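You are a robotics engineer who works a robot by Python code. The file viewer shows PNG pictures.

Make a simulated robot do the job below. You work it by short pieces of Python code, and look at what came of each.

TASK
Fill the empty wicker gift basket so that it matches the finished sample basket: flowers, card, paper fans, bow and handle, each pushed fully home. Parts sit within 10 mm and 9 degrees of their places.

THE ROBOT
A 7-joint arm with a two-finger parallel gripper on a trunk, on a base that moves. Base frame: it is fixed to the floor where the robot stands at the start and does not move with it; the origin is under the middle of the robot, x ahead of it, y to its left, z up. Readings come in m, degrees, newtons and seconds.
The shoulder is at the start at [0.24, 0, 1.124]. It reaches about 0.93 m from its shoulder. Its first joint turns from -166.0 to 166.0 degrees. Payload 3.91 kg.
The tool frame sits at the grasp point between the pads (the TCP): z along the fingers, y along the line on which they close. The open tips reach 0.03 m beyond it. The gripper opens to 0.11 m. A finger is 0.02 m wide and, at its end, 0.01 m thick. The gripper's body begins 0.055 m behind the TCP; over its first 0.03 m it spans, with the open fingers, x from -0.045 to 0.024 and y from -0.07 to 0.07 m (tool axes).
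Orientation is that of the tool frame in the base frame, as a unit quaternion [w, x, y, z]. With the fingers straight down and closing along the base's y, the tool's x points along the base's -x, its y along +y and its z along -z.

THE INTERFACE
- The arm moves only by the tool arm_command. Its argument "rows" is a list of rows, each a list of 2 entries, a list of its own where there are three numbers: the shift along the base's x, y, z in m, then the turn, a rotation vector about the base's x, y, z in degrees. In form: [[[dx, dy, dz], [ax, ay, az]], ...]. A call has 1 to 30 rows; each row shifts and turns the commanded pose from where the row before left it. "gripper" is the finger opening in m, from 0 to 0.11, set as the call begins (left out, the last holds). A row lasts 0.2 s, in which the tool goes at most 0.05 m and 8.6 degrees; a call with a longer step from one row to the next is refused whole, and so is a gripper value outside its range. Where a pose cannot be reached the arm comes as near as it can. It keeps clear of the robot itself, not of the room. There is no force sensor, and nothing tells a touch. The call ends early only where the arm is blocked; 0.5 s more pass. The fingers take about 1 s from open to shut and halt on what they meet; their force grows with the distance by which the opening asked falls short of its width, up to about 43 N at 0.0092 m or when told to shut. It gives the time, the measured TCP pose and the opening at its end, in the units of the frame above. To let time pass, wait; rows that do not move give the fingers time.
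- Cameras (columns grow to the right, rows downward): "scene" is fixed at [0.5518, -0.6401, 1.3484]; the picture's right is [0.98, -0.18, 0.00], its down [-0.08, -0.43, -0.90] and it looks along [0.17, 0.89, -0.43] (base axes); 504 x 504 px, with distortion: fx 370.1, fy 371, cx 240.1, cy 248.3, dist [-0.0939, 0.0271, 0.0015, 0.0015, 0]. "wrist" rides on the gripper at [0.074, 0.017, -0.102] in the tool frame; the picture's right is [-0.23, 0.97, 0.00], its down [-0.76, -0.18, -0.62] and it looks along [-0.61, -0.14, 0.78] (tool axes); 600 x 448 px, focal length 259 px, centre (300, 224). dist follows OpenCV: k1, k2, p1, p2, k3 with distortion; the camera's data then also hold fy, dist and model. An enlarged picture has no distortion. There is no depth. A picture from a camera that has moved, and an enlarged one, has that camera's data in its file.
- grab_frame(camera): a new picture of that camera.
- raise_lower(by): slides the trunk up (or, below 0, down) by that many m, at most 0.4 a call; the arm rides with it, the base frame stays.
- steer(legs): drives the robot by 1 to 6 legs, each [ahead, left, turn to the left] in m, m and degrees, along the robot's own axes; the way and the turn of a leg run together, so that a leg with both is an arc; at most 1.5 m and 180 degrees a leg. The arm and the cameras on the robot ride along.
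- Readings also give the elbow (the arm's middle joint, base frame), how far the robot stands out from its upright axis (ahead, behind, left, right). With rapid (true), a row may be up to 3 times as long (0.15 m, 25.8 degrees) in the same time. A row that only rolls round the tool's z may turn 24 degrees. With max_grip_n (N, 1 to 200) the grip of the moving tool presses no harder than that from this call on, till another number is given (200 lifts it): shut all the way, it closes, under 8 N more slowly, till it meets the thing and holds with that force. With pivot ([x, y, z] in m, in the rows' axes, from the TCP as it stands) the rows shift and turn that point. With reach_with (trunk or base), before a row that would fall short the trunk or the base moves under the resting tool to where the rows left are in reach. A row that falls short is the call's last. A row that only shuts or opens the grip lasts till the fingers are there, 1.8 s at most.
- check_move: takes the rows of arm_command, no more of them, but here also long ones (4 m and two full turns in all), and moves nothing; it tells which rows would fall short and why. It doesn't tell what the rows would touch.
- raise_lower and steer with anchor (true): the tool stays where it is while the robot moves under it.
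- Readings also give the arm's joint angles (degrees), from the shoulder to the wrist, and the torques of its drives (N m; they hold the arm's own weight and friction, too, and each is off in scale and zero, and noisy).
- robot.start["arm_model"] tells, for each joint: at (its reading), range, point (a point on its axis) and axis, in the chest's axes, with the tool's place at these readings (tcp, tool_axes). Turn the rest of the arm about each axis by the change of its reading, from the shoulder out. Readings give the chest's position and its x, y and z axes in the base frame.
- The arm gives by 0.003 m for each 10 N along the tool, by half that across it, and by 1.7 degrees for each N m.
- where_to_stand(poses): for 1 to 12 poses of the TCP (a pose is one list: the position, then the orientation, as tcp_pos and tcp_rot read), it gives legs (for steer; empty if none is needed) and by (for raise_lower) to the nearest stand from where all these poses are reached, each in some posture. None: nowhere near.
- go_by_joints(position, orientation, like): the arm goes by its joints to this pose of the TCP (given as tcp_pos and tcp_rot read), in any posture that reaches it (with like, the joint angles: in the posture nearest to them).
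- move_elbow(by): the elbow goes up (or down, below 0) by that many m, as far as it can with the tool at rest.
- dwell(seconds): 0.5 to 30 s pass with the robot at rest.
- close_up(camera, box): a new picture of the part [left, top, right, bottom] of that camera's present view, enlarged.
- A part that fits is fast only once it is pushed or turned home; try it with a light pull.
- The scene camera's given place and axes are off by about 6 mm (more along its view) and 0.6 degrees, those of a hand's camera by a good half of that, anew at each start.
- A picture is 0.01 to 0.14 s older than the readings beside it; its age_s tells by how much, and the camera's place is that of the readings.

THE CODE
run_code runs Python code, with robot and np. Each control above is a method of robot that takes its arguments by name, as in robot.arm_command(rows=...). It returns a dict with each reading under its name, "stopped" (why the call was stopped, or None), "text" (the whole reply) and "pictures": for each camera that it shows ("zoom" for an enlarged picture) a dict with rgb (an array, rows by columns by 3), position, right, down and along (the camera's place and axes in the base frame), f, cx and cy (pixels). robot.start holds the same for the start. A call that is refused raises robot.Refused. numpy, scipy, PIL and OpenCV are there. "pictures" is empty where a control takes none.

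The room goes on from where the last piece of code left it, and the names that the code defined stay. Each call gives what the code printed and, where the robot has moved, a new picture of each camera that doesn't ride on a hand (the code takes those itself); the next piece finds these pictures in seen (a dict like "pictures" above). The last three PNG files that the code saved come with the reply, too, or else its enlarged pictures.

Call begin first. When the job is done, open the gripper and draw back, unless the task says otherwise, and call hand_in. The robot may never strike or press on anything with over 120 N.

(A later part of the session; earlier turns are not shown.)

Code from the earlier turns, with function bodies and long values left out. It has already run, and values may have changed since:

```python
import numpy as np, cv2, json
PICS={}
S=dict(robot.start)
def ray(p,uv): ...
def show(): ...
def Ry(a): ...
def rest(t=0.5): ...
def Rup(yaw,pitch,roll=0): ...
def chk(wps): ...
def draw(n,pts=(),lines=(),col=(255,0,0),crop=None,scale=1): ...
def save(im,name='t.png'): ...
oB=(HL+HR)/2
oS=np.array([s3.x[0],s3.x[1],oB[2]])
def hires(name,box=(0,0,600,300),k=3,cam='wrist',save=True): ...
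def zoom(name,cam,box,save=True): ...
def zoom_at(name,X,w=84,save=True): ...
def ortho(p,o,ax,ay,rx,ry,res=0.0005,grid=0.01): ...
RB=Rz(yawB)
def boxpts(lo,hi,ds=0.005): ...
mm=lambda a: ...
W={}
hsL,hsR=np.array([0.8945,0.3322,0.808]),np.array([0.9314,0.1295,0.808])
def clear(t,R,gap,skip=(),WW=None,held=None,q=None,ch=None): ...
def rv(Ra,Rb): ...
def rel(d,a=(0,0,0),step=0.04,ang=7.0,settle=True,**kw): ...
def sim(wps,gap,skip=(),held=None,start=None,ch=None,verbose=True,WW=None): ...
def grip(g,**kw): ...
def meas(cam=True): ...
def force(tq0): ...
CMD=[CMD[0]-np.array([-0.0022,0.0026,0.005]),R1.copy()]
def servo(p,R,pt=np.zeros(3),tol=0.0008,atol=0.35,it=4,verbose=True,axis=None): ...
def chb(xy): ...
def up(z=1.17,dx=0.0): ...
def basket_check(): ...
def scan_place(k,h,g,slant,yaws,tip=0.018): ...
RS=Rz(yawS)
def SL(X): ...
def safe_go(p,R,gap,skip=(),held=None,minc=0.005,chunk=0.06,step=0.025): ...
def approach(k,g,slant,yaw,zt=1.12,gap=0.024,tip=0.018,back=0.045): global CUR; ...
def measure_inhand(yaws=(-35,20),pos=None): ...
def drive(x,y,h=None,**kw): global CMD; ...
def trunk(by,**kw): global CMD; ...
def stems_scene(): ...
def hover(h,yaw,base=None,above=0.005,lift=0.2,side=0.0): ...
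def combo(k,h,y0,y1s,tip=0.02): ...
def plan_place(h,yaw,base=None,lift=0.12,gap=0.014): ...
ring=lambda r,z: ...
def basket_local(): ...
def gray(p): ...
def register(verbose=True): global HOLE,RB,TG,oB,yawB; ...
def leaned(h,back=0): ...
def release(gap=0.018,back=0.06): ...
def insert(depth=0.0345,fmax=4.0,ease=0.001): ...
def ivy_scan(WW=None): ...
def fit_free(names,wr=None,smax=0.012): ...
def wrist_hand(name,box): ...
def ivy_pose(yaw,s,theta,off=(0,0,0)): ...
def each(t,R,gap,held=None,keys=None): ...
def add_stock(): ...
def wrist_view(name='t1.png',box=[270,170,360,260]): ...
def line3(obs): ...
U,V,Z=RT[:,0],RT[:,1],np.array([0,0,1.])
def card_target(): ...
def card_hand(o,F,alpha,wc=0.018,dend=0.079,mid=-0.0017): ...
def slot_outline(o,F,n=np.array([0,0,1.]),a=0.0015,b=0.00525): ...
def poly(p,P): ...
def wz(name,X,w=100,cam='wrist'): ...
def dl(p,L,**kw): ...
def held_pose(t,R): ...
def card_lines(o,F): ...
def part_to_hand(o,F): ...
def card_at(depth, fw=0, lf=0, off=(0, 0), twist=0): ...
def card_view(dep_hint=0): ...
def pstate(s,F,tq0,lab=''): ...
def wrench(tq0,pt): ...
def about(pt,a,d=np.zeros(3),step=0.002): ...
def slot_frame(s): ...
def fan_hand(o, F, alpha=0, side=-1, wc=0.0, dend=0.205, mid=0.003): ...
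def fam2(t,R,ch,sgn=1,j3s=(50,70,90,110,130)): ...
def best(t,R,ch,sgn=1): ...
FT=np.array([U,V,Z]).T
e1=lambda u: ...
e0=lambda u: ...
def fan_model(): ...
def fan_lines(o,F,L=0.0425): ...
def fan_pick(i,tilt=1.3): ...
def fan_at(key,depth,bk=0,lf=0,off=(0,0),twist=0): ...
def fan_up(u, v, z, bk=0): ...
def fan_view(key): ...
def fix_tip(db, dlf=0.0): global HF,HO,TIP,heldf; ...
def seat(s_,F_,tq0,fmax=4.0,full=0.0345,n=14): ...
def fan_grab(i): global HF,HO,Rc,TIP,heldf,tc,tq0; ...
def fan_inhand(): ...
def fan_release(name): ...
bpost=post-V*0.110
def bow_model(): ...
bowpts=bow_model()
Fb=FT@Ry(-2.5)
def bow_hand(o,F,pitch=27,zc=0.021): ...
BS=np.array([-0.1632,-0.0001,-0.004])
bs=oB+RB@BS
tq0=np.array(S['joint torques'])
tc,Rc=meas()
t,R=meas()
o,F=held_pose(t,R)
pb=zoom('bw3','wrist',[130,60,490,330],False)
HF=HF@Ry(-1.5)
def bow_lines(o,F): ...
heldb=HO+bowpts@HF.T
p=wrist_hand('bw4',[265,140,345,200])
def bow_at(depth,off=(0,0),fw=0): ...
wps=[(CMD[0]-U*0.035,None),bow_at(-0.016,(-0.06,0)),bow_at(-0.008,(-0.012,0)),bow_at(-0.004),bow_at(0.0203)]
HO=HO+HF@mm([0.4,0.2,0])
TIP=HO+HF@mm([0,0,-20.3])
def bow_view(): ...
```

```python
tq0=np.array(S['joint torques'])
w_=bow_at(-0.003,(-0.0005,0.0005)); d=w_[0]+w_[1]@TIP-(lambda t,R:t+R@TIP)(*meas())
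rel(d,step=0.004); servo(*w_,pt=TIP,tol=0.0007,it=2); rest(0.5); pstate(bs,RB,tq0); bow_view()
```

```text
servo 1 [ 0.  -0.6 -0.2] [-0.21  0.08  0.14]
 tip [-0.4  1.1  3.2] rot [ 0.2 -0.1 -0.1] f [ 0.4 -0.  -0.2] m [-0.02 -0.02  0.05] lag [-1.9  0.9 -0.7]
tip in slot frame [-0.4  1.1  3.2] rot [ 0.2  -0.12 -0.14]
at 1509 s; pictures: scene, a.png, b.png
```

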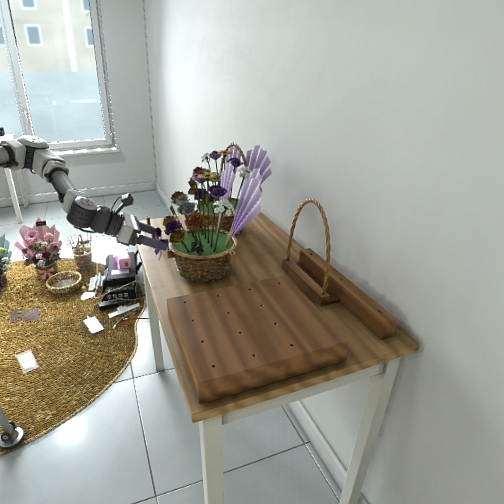

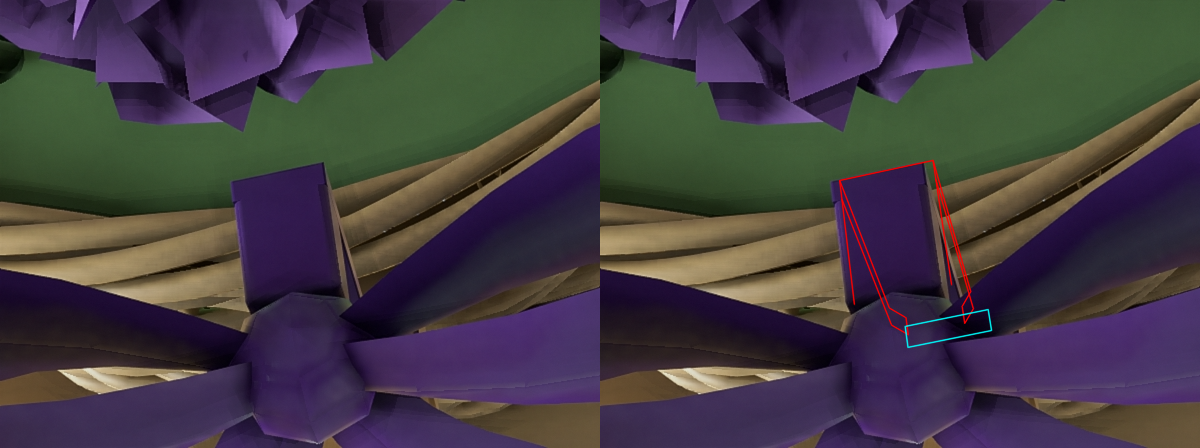

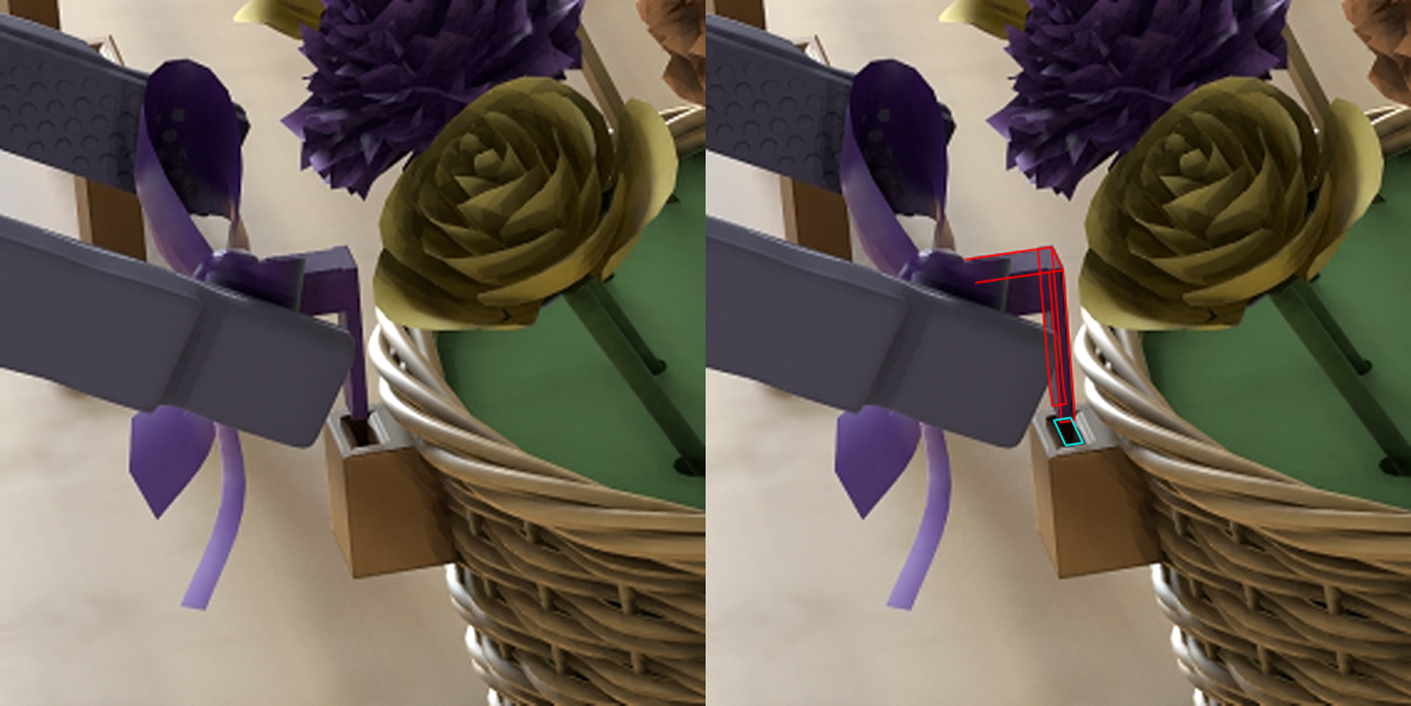

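```python
tq0=np.array(S['joint torques']); ok=True
for i in range(4):
    rel(-Z*0.003+(RB@mm([0.4,-0.8,0]))*(i==0),step=0.002); x,f=pstate(bs,RB,tq0,i)
    if np.linalg.norm(f)>3: ok=False; break
bow_view()
```

```text
0 tip [ 0.6 -0.8  0.1] rot [ 0.1 -0.1 -0.1] f [ 0.1 -0.1  0.2] m [ 0.01  0.05 -0.01] lag [-2.5  2.  -0.5]
1 tip [ 0.5  0.2 -2.6] rot [ 0.2 -0.1 -0. ] f [-0.3  0.   0.2] m [ 0.03  0.01 -0.01] lag [-2.4  1.1 -0.9]
2 tip [ 0.3 -0.7 -5.6] rot [ 0.1 -0.1 -0.1] f [-0.3 -0.5  0.2] m [ 0.03  0.07 -0.03] lag [-2.3  1.9 -0.8]
3 tip [ 0.3  0.5 -9.2] rot [ 0.2 -0.2  0.1] f [-1.4 -2.  -0.2] m [ 0.05 -0.01  0.03] lag [-2.2  0.8 -0.3]
tip in slot frame [ 0.3  0.5 -9.2] rot [ 0.23 -0.15  0.09]
at 1514 s; pictures: scene, a.png, b.png
```

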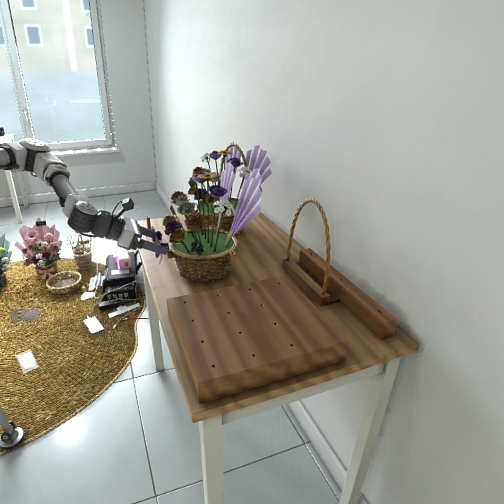

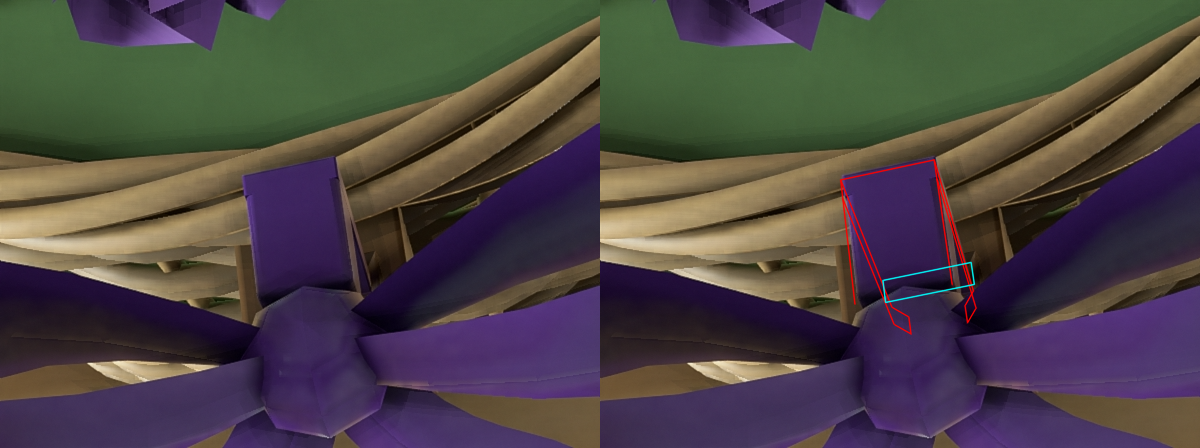

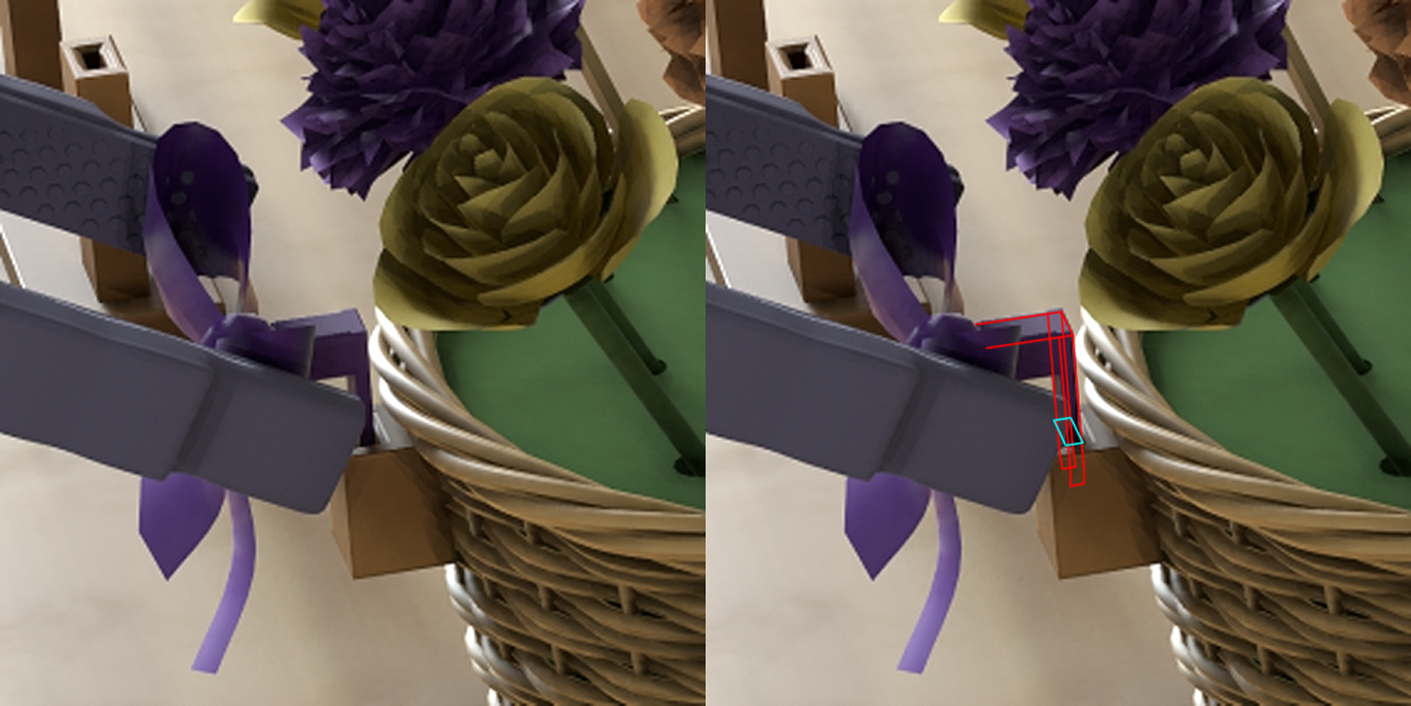

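```python
for i in range(12):
    st_=0.003 if x[2]>-0.015 else 0.0012
    rel(-Z*st_+(RB@mm([0.2,0.3,0]))*(i==0),step=0.002); x,f=pstate(bs,RB,tq0,i)
    if f[2]<-4 or np.linalg.norm(f[:2])>4 or x[2]<-0.024: break
bow_view()
```

```text
0 tip [  0.7  -0.1 -12.6] rot [ 0.1 -0.1 -0.1] f [-0.3 -0.2  0.5] m [-0.01  0.1  -0.07] lag [-2.4  1.7  0.1]
1 tip [  1.    0.5 -15.4] rot [ 0.1 -0.1 -0.2] f [-0.7  0.4  0.5] m [ 0.01  0.04 -0.04] lag [-2.7  1.  -0.1]
2 tip [  1.2   0.7 -16.3] rot [ 0.1 -0.1 -0.1] f [-0.7  0.2  0.3] m [ 0.01  0.03 -0.04] lag [-2.9  0.9 -0.3]
3 tip [  0.6  -0.7 -16.4] rot [ 0.1 -0.2 -0.1] f [-0.9 -0.2  0.1] m [ 0.    0.   -0.06] lag [-2.3  2.3 -1.5]
4 tip [  0.5  -0.8 -18.5] rot [ 0.1 -0.1 -0.1] f [-0.1 -0.1 -0.1] m [-0.01  0.03 -0.06] lag [-2.2  2.4 -0.6]
5 tip [  0.8   0.1 -19.5] rot [ 0.1 -0.2 -0.1] f [-0.6  0.2  0.4] m [ 0.03  0.04 -0.02] lag [-2.6  1.5 -0.8]
6 tip [  0.7   0.4 -20.8] rot [ 0.1 -0.1 -0.1] f [-0.6 -0.  -0. ] m [ 0.03 -0.01 -0.02] lag [-2.5  1.2 -0.7]
7 tip [  0.8   0.1 -20.7] rot [ 0.1 -0.3 -0.1] f [-0.9  0.1 -2.1] m [ 0.01 -0.08  0.  ] lag [-2.5  1.4 -2. ]
8 tip [  1.4   0.2 -20.1] rot [ 0.2 -0.5 -0. ] f [ 0.9 -0.7 -4.4] m [ 0.06 -0.06  0.  ] lag [-3.1  1.3 -3.8]
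tip in slot frame [  1.4   0.2 -20.1] rot [ 0.15 -0.47 -0.01]
at 1523 s; pictures: scene, a.png, b.png
```

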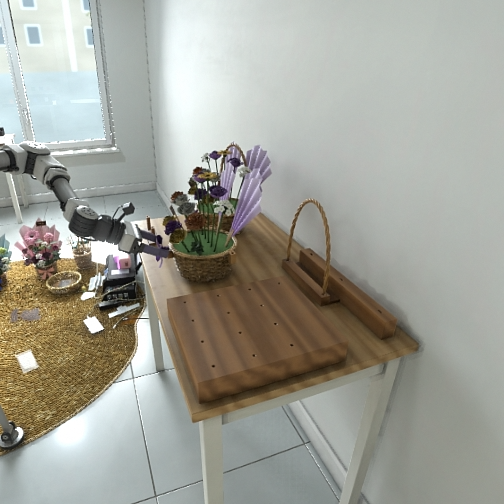

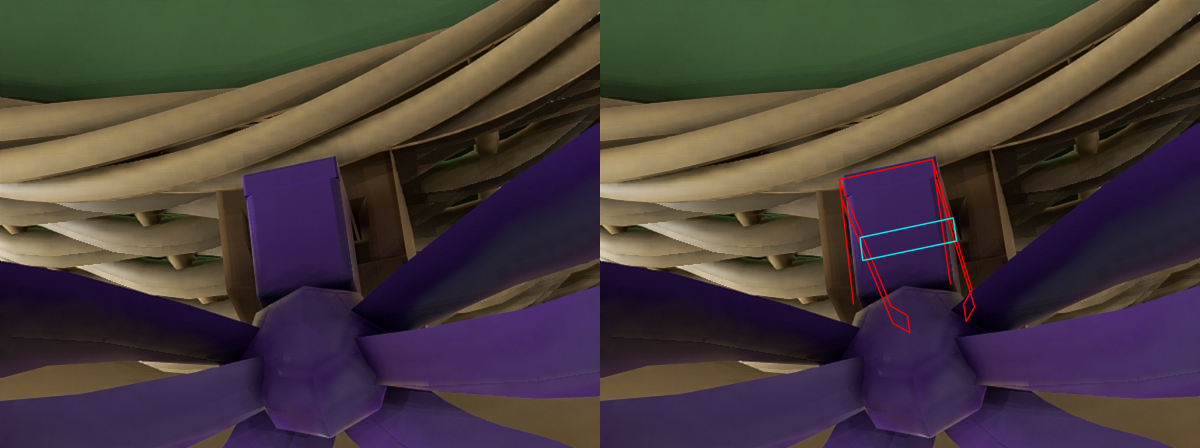

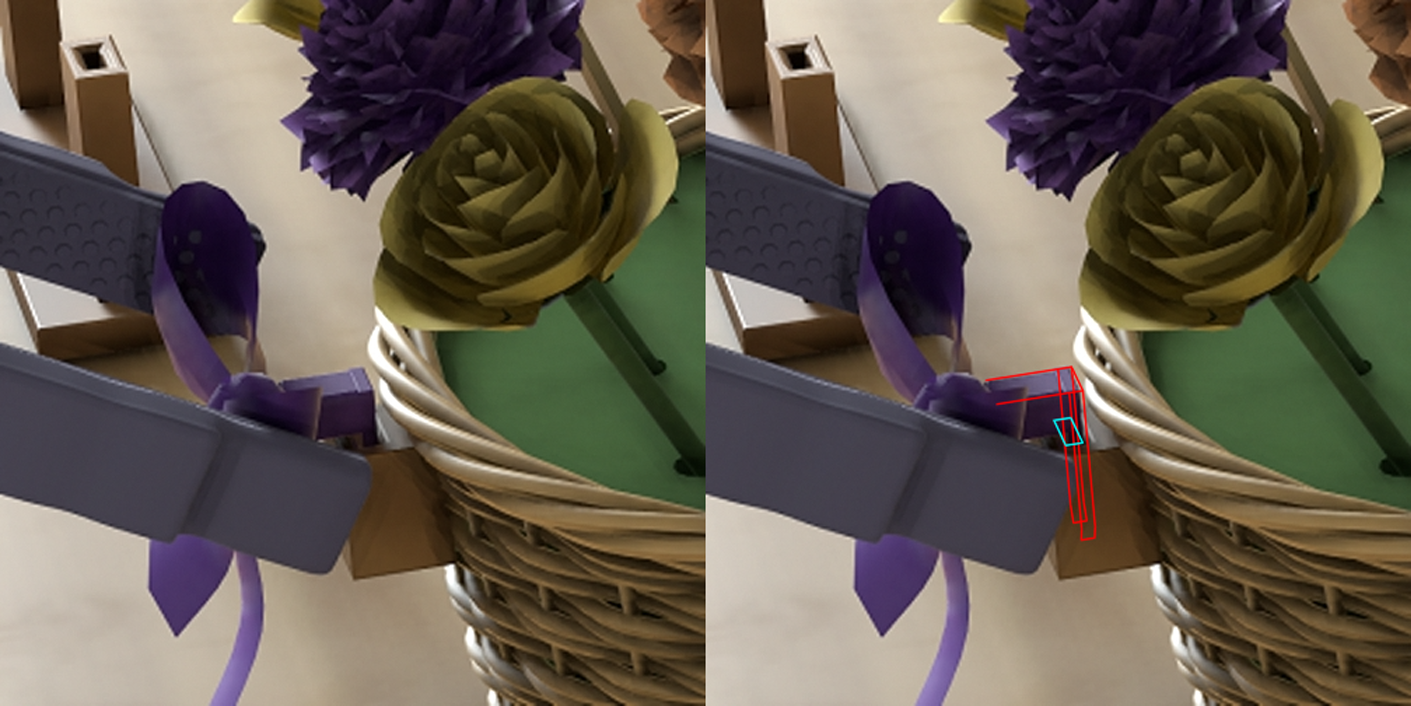

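```python
rel(Z*0.002); pstate(bs,RB,tq0)
grip(0.11,max_grip_n=200); rest(0.8)
rel(-RB[:,0]*0.05,step=0.012); rel(-RB[:,0]*0.02+Z*0.04,step=0.02); rest(0.5); meas(); show()
W['bowB']=bs+bowpts@(RB@Ry(-3)).T
p=zoom('bw5','wrist',[150,40,450,264],False); 
p1=zoom_at('c1',bs+Z*0.005,42,False); save(cv2.resize(np.hstack([p1['rgb'],dl(p1,bow_lines(bs,RB))]),None,fx=1.4,fy=1.4,interpolation=cv2.INTER_CUBIC),'b.png')
bsS=oS+RS@BS
a=ortho(p,bs-RB[:,0]*0.0215,-RB[:,1],Z,(-0.06,0.06),(-0.06,0.045),0.0002,0.01); b=ortho('D2',bsS-RS[:,0]*0.0215,-RS[:,1],Z,(-0.06,0.06),(-0.06,0.045),0.0002,0.01)
save(np.hstack([a,b]),'a.png')
c=dl('A4',bow_lines(bsS,RS),crop=(420,620,620,800),scale=3); d=dl('D3',bow_lines(bsS,RS),crop=(1000,30,1200,210),scale=3); save(np.hstack([c,d]),'c.png')
```

```text
tip [  0.9   0.3 -20.5] rot [ 0.1 -0.2 -0.1] f [-0.8  0.1 -0.1] m [ 0.03  0.11 -0.06] lag [-2.7  1.3 -1.4]
t 1530.2 tcp [0.4251, 0.331, 0.9283] [-0.047, 0.855, 0.076, 0.51] gap 0.1097 q [-68.2, 87.8, 112.9, 136.6, -7.5, -75.0, 82.4] elbow [0.0953, 0.6109, 1.1235] base [-0.301, 0.2782, 1.5] trunk [-0.664, 0.018] stopped None
at 1530 s; pictures: scene, b.png, a.png, c.png
```

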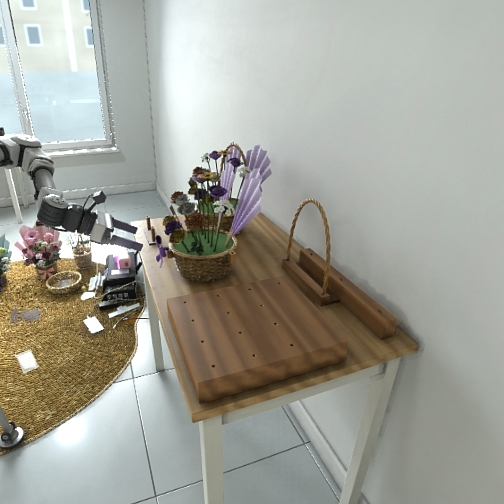

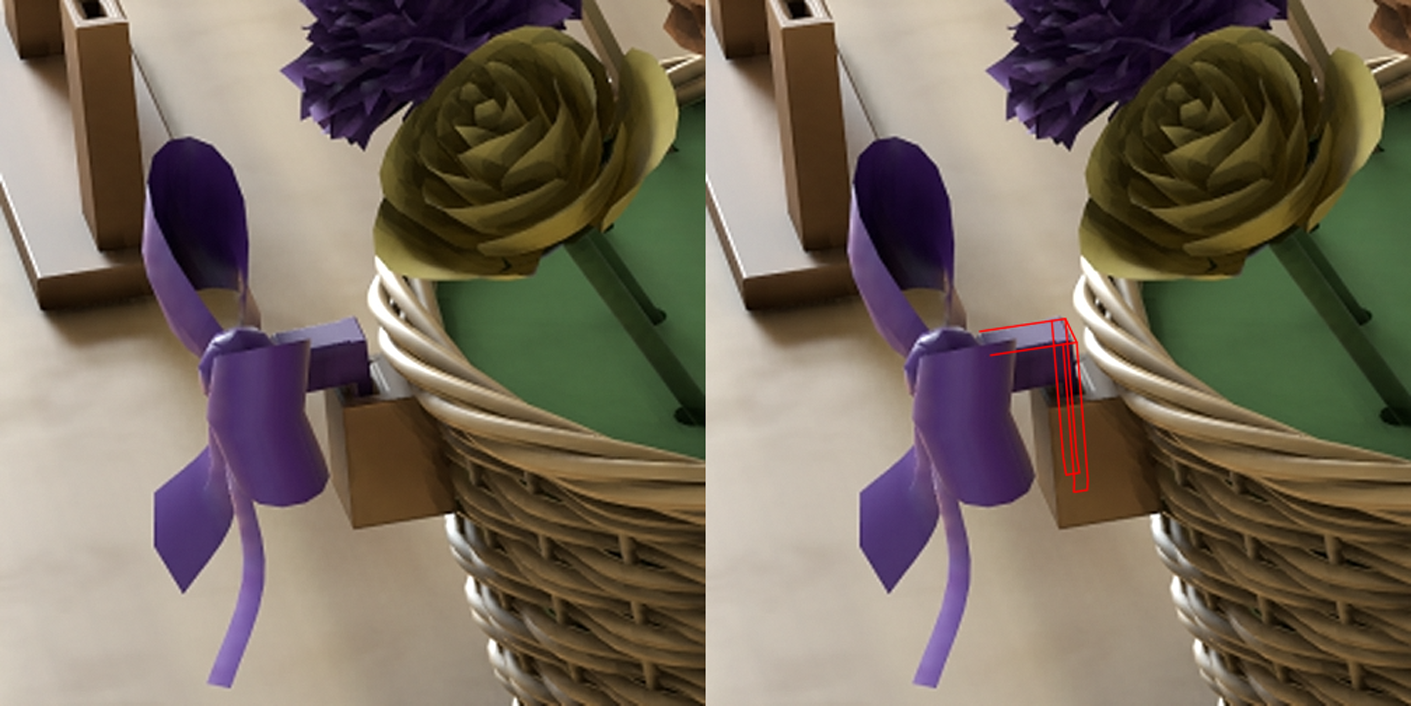

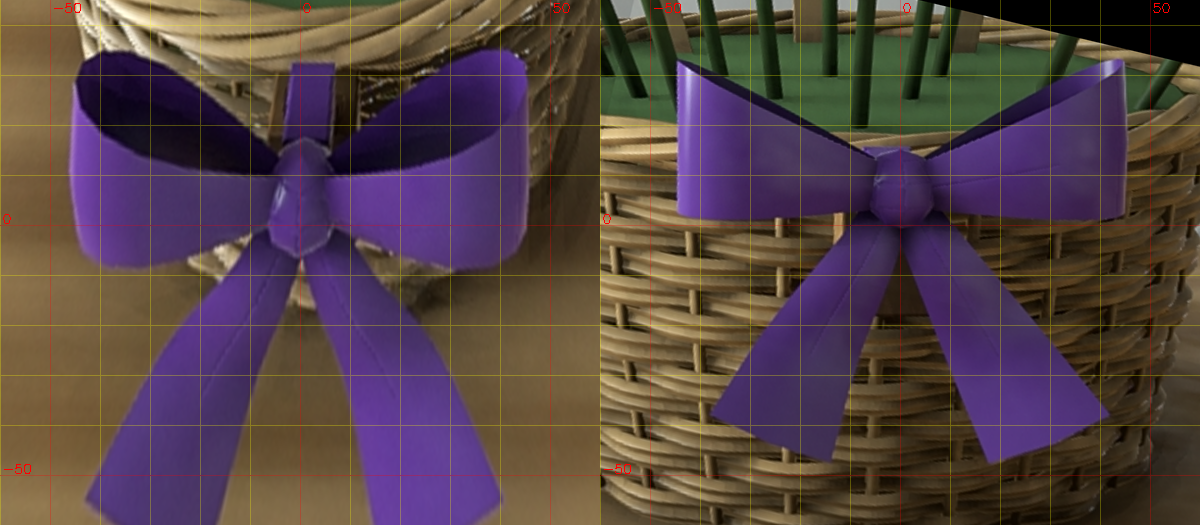

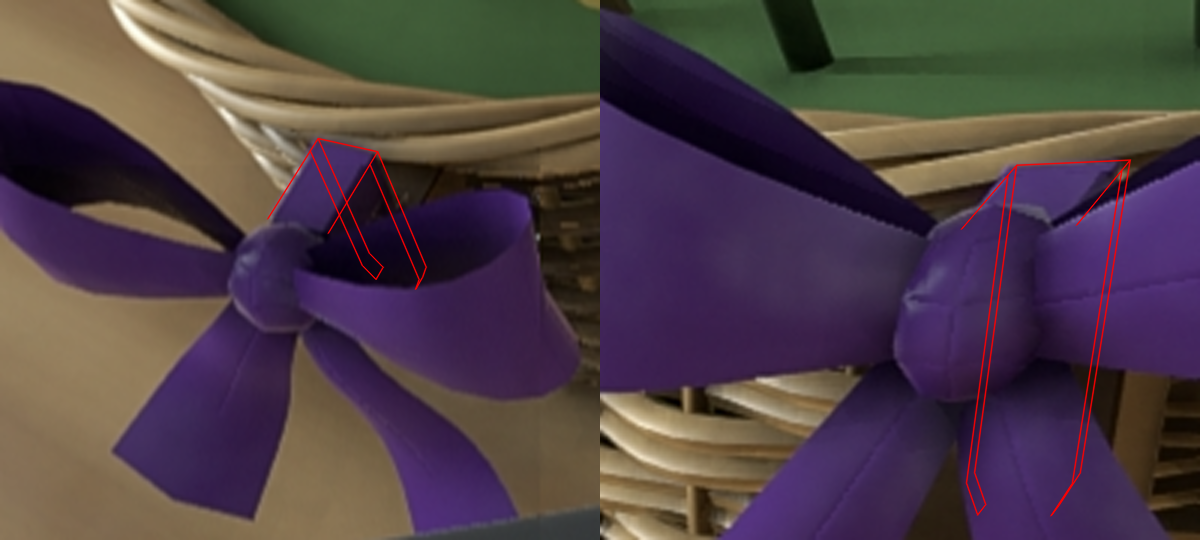

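```python
wps=[([0.38,0.34,1.03],Rup(20,45)),([0.34,0.33,1.19],Rup(55,60))]
st=sim(wps,0.11); print(chk(wps))
for f in np.linspace(0,1,6):
    d=np.array([0.405,-0.18,0])*f; ch=chb((-0.301+d[0],0.278+d[1])); print(clear(st[0]+d,st[1],0.11,q=st[2],ch=ch))
for w_ in wps: safe_go(*w_,0.11,minc=0.02,step=0.04)
show(); drive(0.10,0.10)
p=hires('SH',(276,190,348,310),6,'scene',save=False); save(draw(p,scale=1.5),'a.png')
```

```text
wp 0 ok clear 50 None margin 5 J4 [-71.  98.  88. 142. -52. -86.  87.] elbow z 1.20
  wp 1 ok clear 50 None margin 0 J6 [ -60.  110.   63.  123.  -95. -115.   64.] elbow z 1.29
every row is in reach
(0.05, None)
(0.05, None)
(0.05, None)
(0.05, None)
(0.05, None)
(0.05, None)
  least clearance 50 None
  least clearance 50 None
t 1535.6 tcp [0.3428, 0.3282, 1.1903] [-0.122, 0.857, 0.445, 0.23] gap 0.1097 q [-61.5, 113.4, 65.9, 123.0, -95.7, -110.7, 64.5] elbow [0.12, 0.5598, 1.3142] base [-0.301, 0.2782, 1.5] trunk [-0.672, 0.01] stopped None
t 1539.6 tcp [0.7399, 0.1434, 1.1893] [-0.122, 0.858, 0.443, 0.23] gap 0.1097 q [-61.5, 113.4, 65.9, 123.0, -95.7, -110.7, 64.5] elbow [0.5158, 0.3778, 1.3171] base [0.0975, 0.0987, 1.0] trunk [-0.672, 0.011] stopped None
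at 1540 s; pictures: scene, a.png
```

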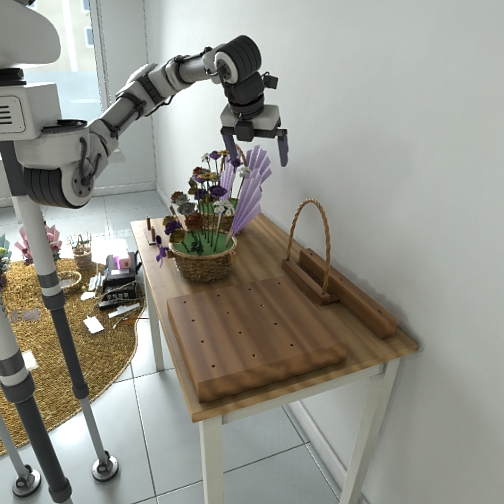

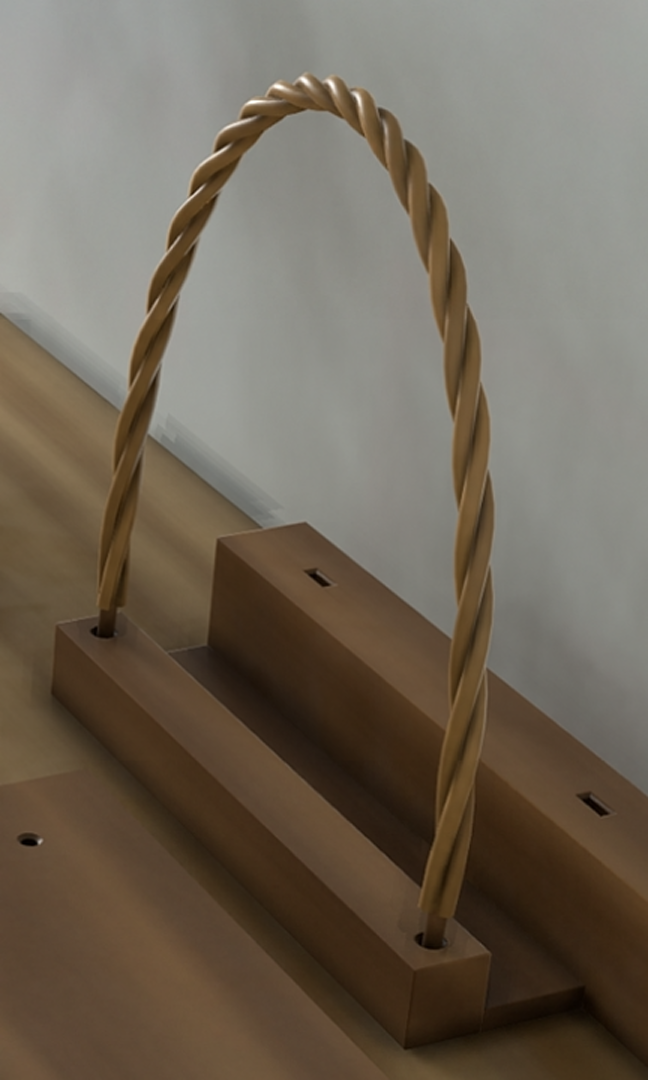

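```python
hc=(np.array(hsL)+np.array(hsR))/2; print(hc,hc@U,hc@V)
safe_go([0.80,0.20,1.14],Rup(10,35),0.11,minc=0.02,step=0.04); rest(0.8); meas(); show()
p=hires('G0',(100,0,500,300),3,save=False)
Rd=Rup(100.4,90)
safe_go([0.88,0.21,1.16],Rup(60,65),0.11,minc=0.02,step=0.04); grip(0.04)
safe_go(hc+Z*0.32+U*0.006,Rd,0.04,minc=0.02,step=0.04); rest(0.8); meas(); show()
p=hires('G1',(200,0,400,300),3,save=False)
a=ortho('G0',hc,-V,FT@Ry(2)[:,2],(-0.125,0.125),(-0.02,0.26),0.0003,0.01); b=ortho('SH',hc,-V,FT@Ry(2)[:,2],(-0.125,0.125),(-0.02,0.26),0.0003,0.01)
save(np.hstack([a,b]),'a.png'); save(p['rgb'],'b.png')
```

```text
[0.9129 0.2308 0.808 ] 0.9396244189601722 0.06225252038077139
  least clearance 40 fanR
t 1544.0 tcp [0.7998, 0.2003, 1.1416] [-0.041, 0.884, 0.077, 0.459] gap 0.1097 q [-82.1, 96.6, 72.9, 138.3, -56.1, -75.3, 108.8] elbow [0.4142, 0.4504, 1.2089] base [0.0974, 0.0987, 1.0] trunk [-0.672, 0.011] stopped None
  least clearance 41 fanR
  least clearance 50 None
t 1553.3 tcp [0.9212, 0.2311, 1.1286] [0.0, 0.642, 0.766, -0.001] gap 0.0405 q [-48.8, 103.0, 79.9, 72.4, -99.7, -103.3, 55.0] elbow [0.5875, 0.3448, 1.2468] base [0.0974, 0.0987, 1.0] trunk [-0.672, 0.011] stopped None
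at 1553 s; pictures: scene, a.png, b.png
```

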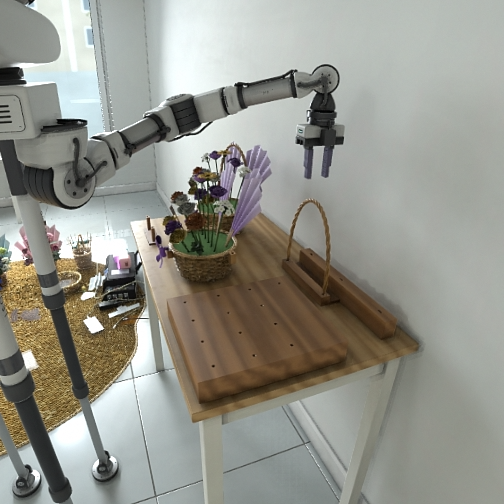

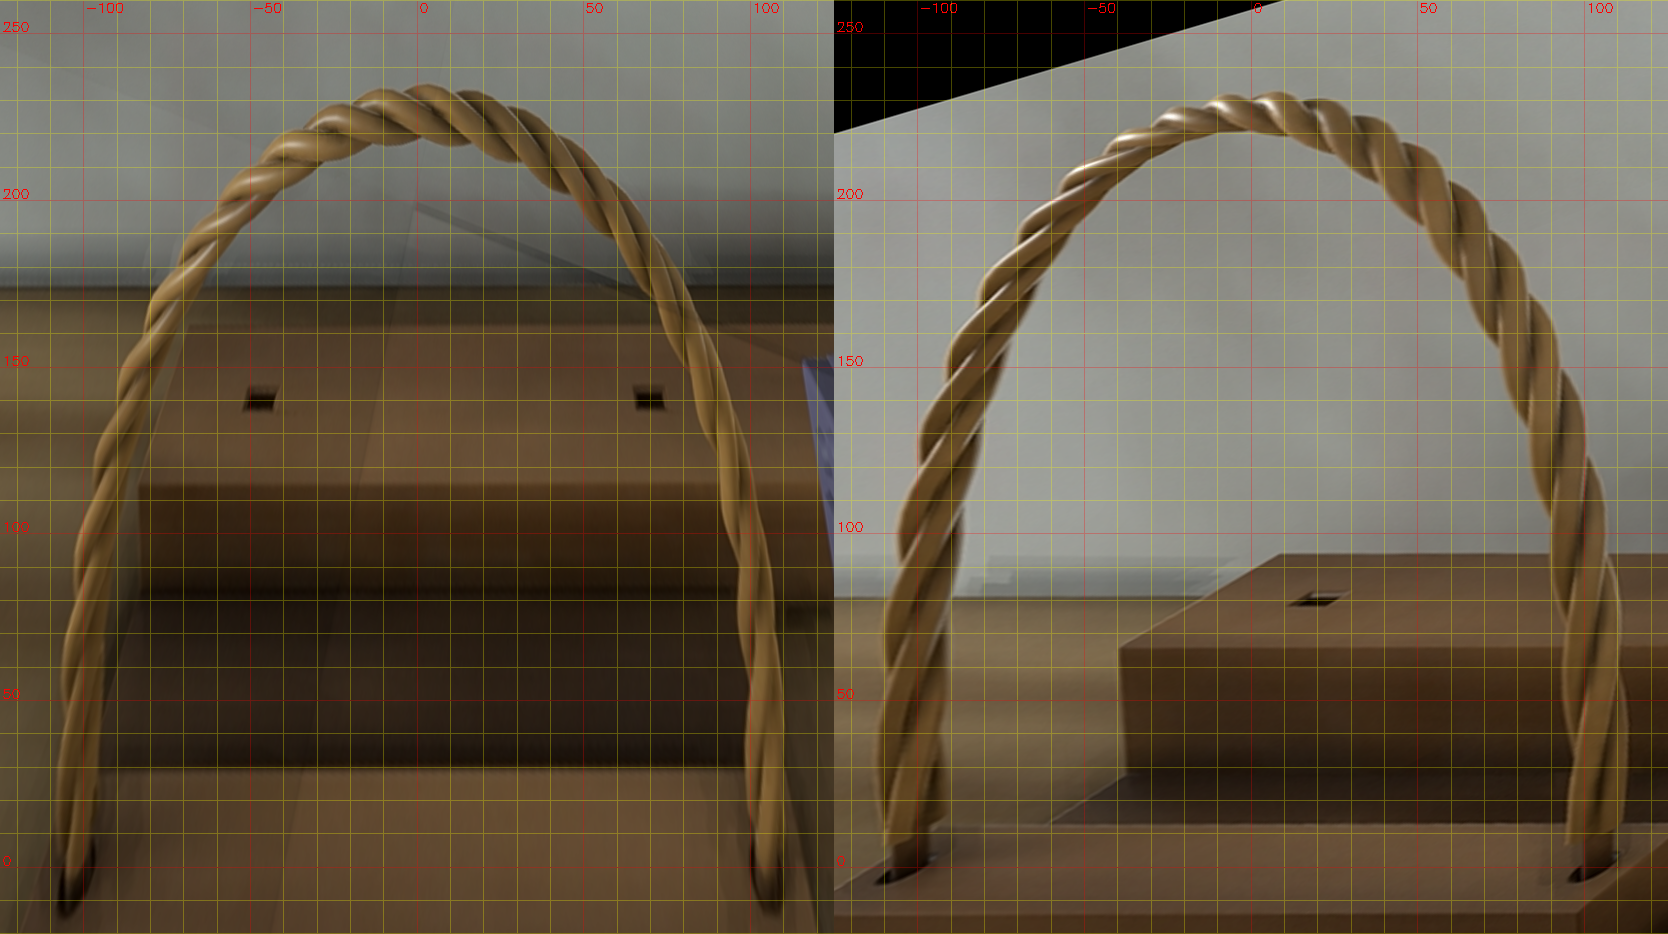

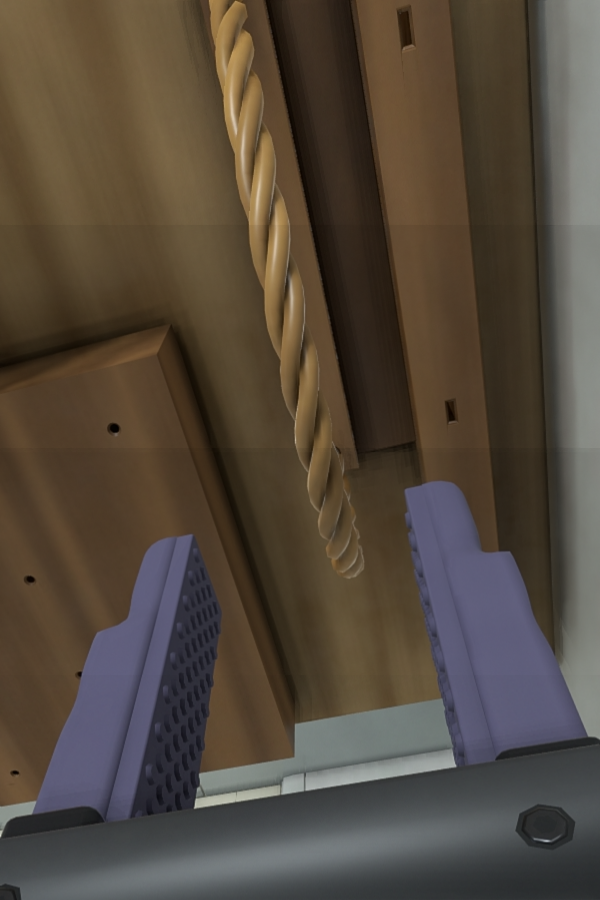

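```python
zy=np.array([(8,103),(30,103),(50,102),(75,100),(100,96.5),(125,91),(150,82.5),(175,71),(190,61.5),(200,54),(208,45.5),(215,36),(222,22),(225.5,10),(226.5,0)])
sA=np.r_[0,np.cumsum(np.linalg.norm(np.diff(zy,axis=0),axis=1))]; ss=np.linspace(0,sA[-1],70)
half=np.c_[np.zeros(70),np.interp(ss,sA,zy[:,1]),np.interp(ss,sA,zy[:,0])]; HC=np.r_[half,half[::-1][1:]*[1,-1,1]]
tg=np.gradient(HC,axis=0); tg/=np.linalg.norm(tg,axis=1)[:,None]; nr=np.cross(tg,[1,0,0])
PEG=22
hpts=np.vstack([HC+5.8*(np.cos(a)*np.array([1,0,0])+np.sin(a)*nr) for a in np.linspace(0,2*np.pi,8,endpoint=False)]+[boxpts([-2.5,s*103-2.5,-PEG],[2.5,s*103+2.5,8],2.5) for s in (-1,1)])/1000
HCm=HC/1000
Fh=FT@Ry(2.2); W['handle']=hc+hpts@Fh.T
pv=oB+RB@mm([-17,90,285])
st=sim([(CMD[0]+[0,0,0.03],Rd),(pv,Rd)],0.04)
safe_go(CMD[0]+[0,0,0.03],Rd,0.04,minc=0.02,step=0.04); safe_go(pv,Rd,0.04,minc=0.02,step=0.04); rest(0.8); meas(); show()
p=hires('G2',(100,0,500,300),3,save=False)
L=[(oB+RB@(a+[0,0,0.0055]),oB+RB@(b+[0,0,0.0055])) for dx in (-0.0058,0.0058) for a,b in zip(HCm[:-4:4]+[dx,0,0],HCm[4::4]+[dx,0,0])]
save(dl(p,L),'a.png')
```

```text
wp 0 ok clear 50 None margin 9 J6 [ -48.  105.   79.   70. -101. -106.   55.] elbow z 1.26
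  wp 1 ok clear 45 fanR margin 5 J6 [ -97.   99.   68.   99. -103. -110.   75.] elbow z 1.23
  least clearance 50 None
  least clearance 45 fanM
t 1561.8 tcp [0.6576, 0.4656, 1.1562] [0.0, 0.642, 0.766, -0.001] gap 0.0405 q [-99.2, 105.8, 73.3, 98.1, -108.6, -103.6, 77.3] elbow [0.3073, 0.4485, 1.2639] base [0.0974, 0.0987, 1.0] trunk [-0.672, 0.011] stopped None
at 1562 s; pictures: scene, a.png
```

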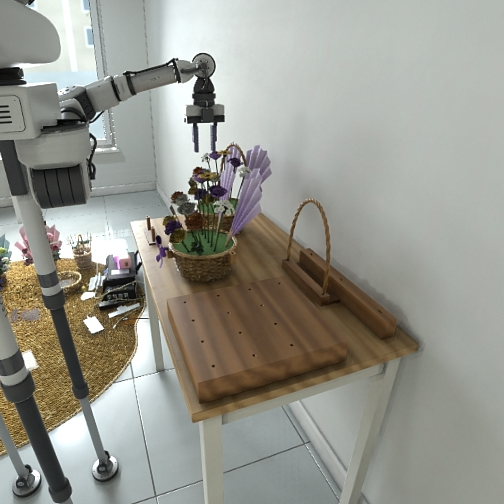

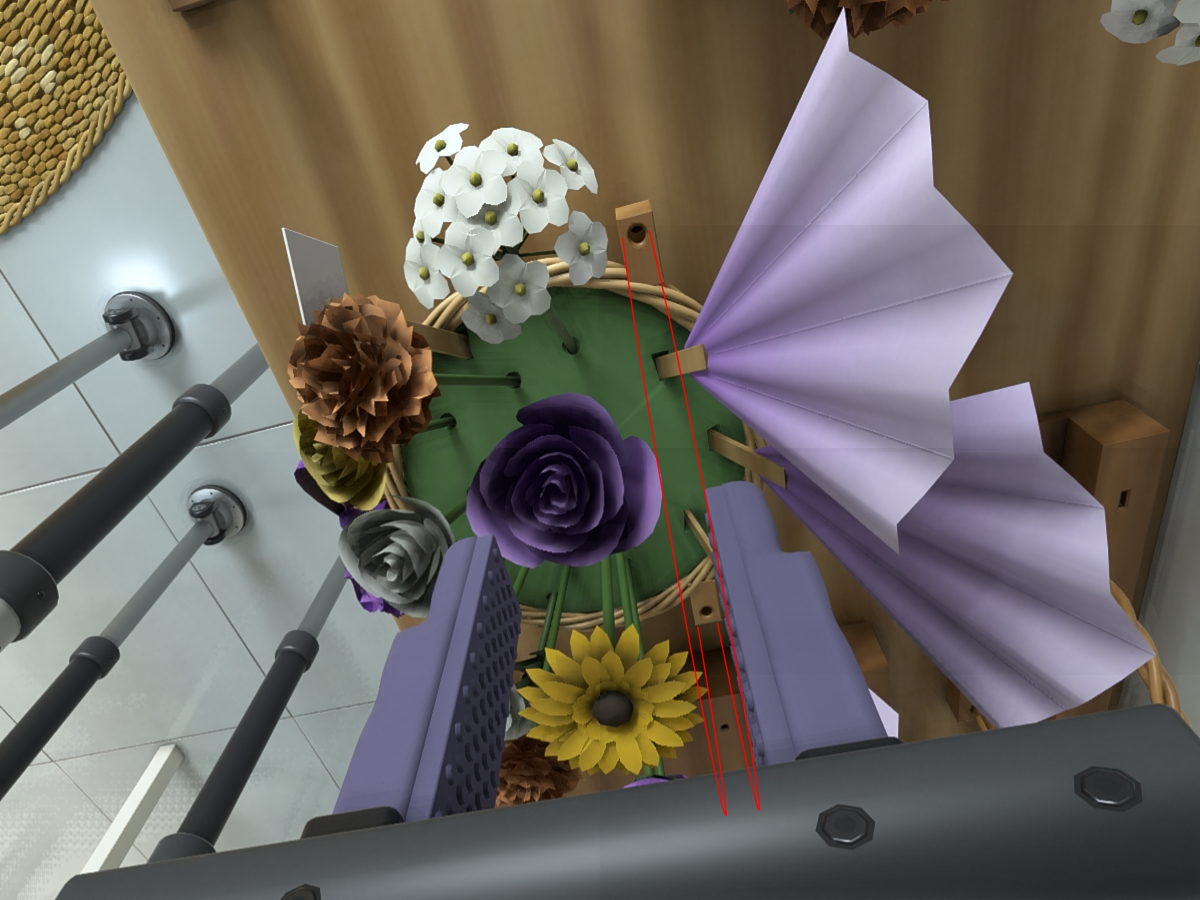

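```python
def bl(X): return ((X-oB)@RB*1000).round(1)
for uv in [(637.5,232),(707,609)]:
    o,d=ray('G2',uv); print(bl(o+d*(oB[2]+0.0055-o[2])/d[2]))
a=[ortho('G2',oB+RB@mm([0,s*103,5.5]),-RB[:,1],RB[:,0],(-0.015,0.015),(-0.015,0.015),0.00008,0.005) for s in (1,-1)]
safe_go(oB+RB@mm([-17,-60,285]),Rd,0.04,minc=0.02,step=0.04); rest(0.8); meas()
p=hires('G3',(100,0,500,300),3,save=False); save(dl(p,L),'a.png')
a.append(ortho('G3',oB+RB@mm([0,-103,5.5]),-RB[:,1],RB[:,0],(-0.015,0.015),(-0.015,0.015),0.00008,0.005))
p=zoom_at('c1',oB+Z*0.0055,60,False); a+=[ortho(p,oB+RB@mm([0,s*103,5.5]),-RB[:,1],RB[:,0],(-0.015,0.015),(-0.015,0.015),0.00008,0.005) for s in (1,-1)]
save(np.hstack(a),'b.png'); save(draw(p,scale=1.6),'c.png')
```

```text
[  1.1 102.2   5.5]
[   1.6 -103.1    5.5]
  least clearance 45 T2
at 1566 s; pictures: scene, a.png, b.png, c.png
```

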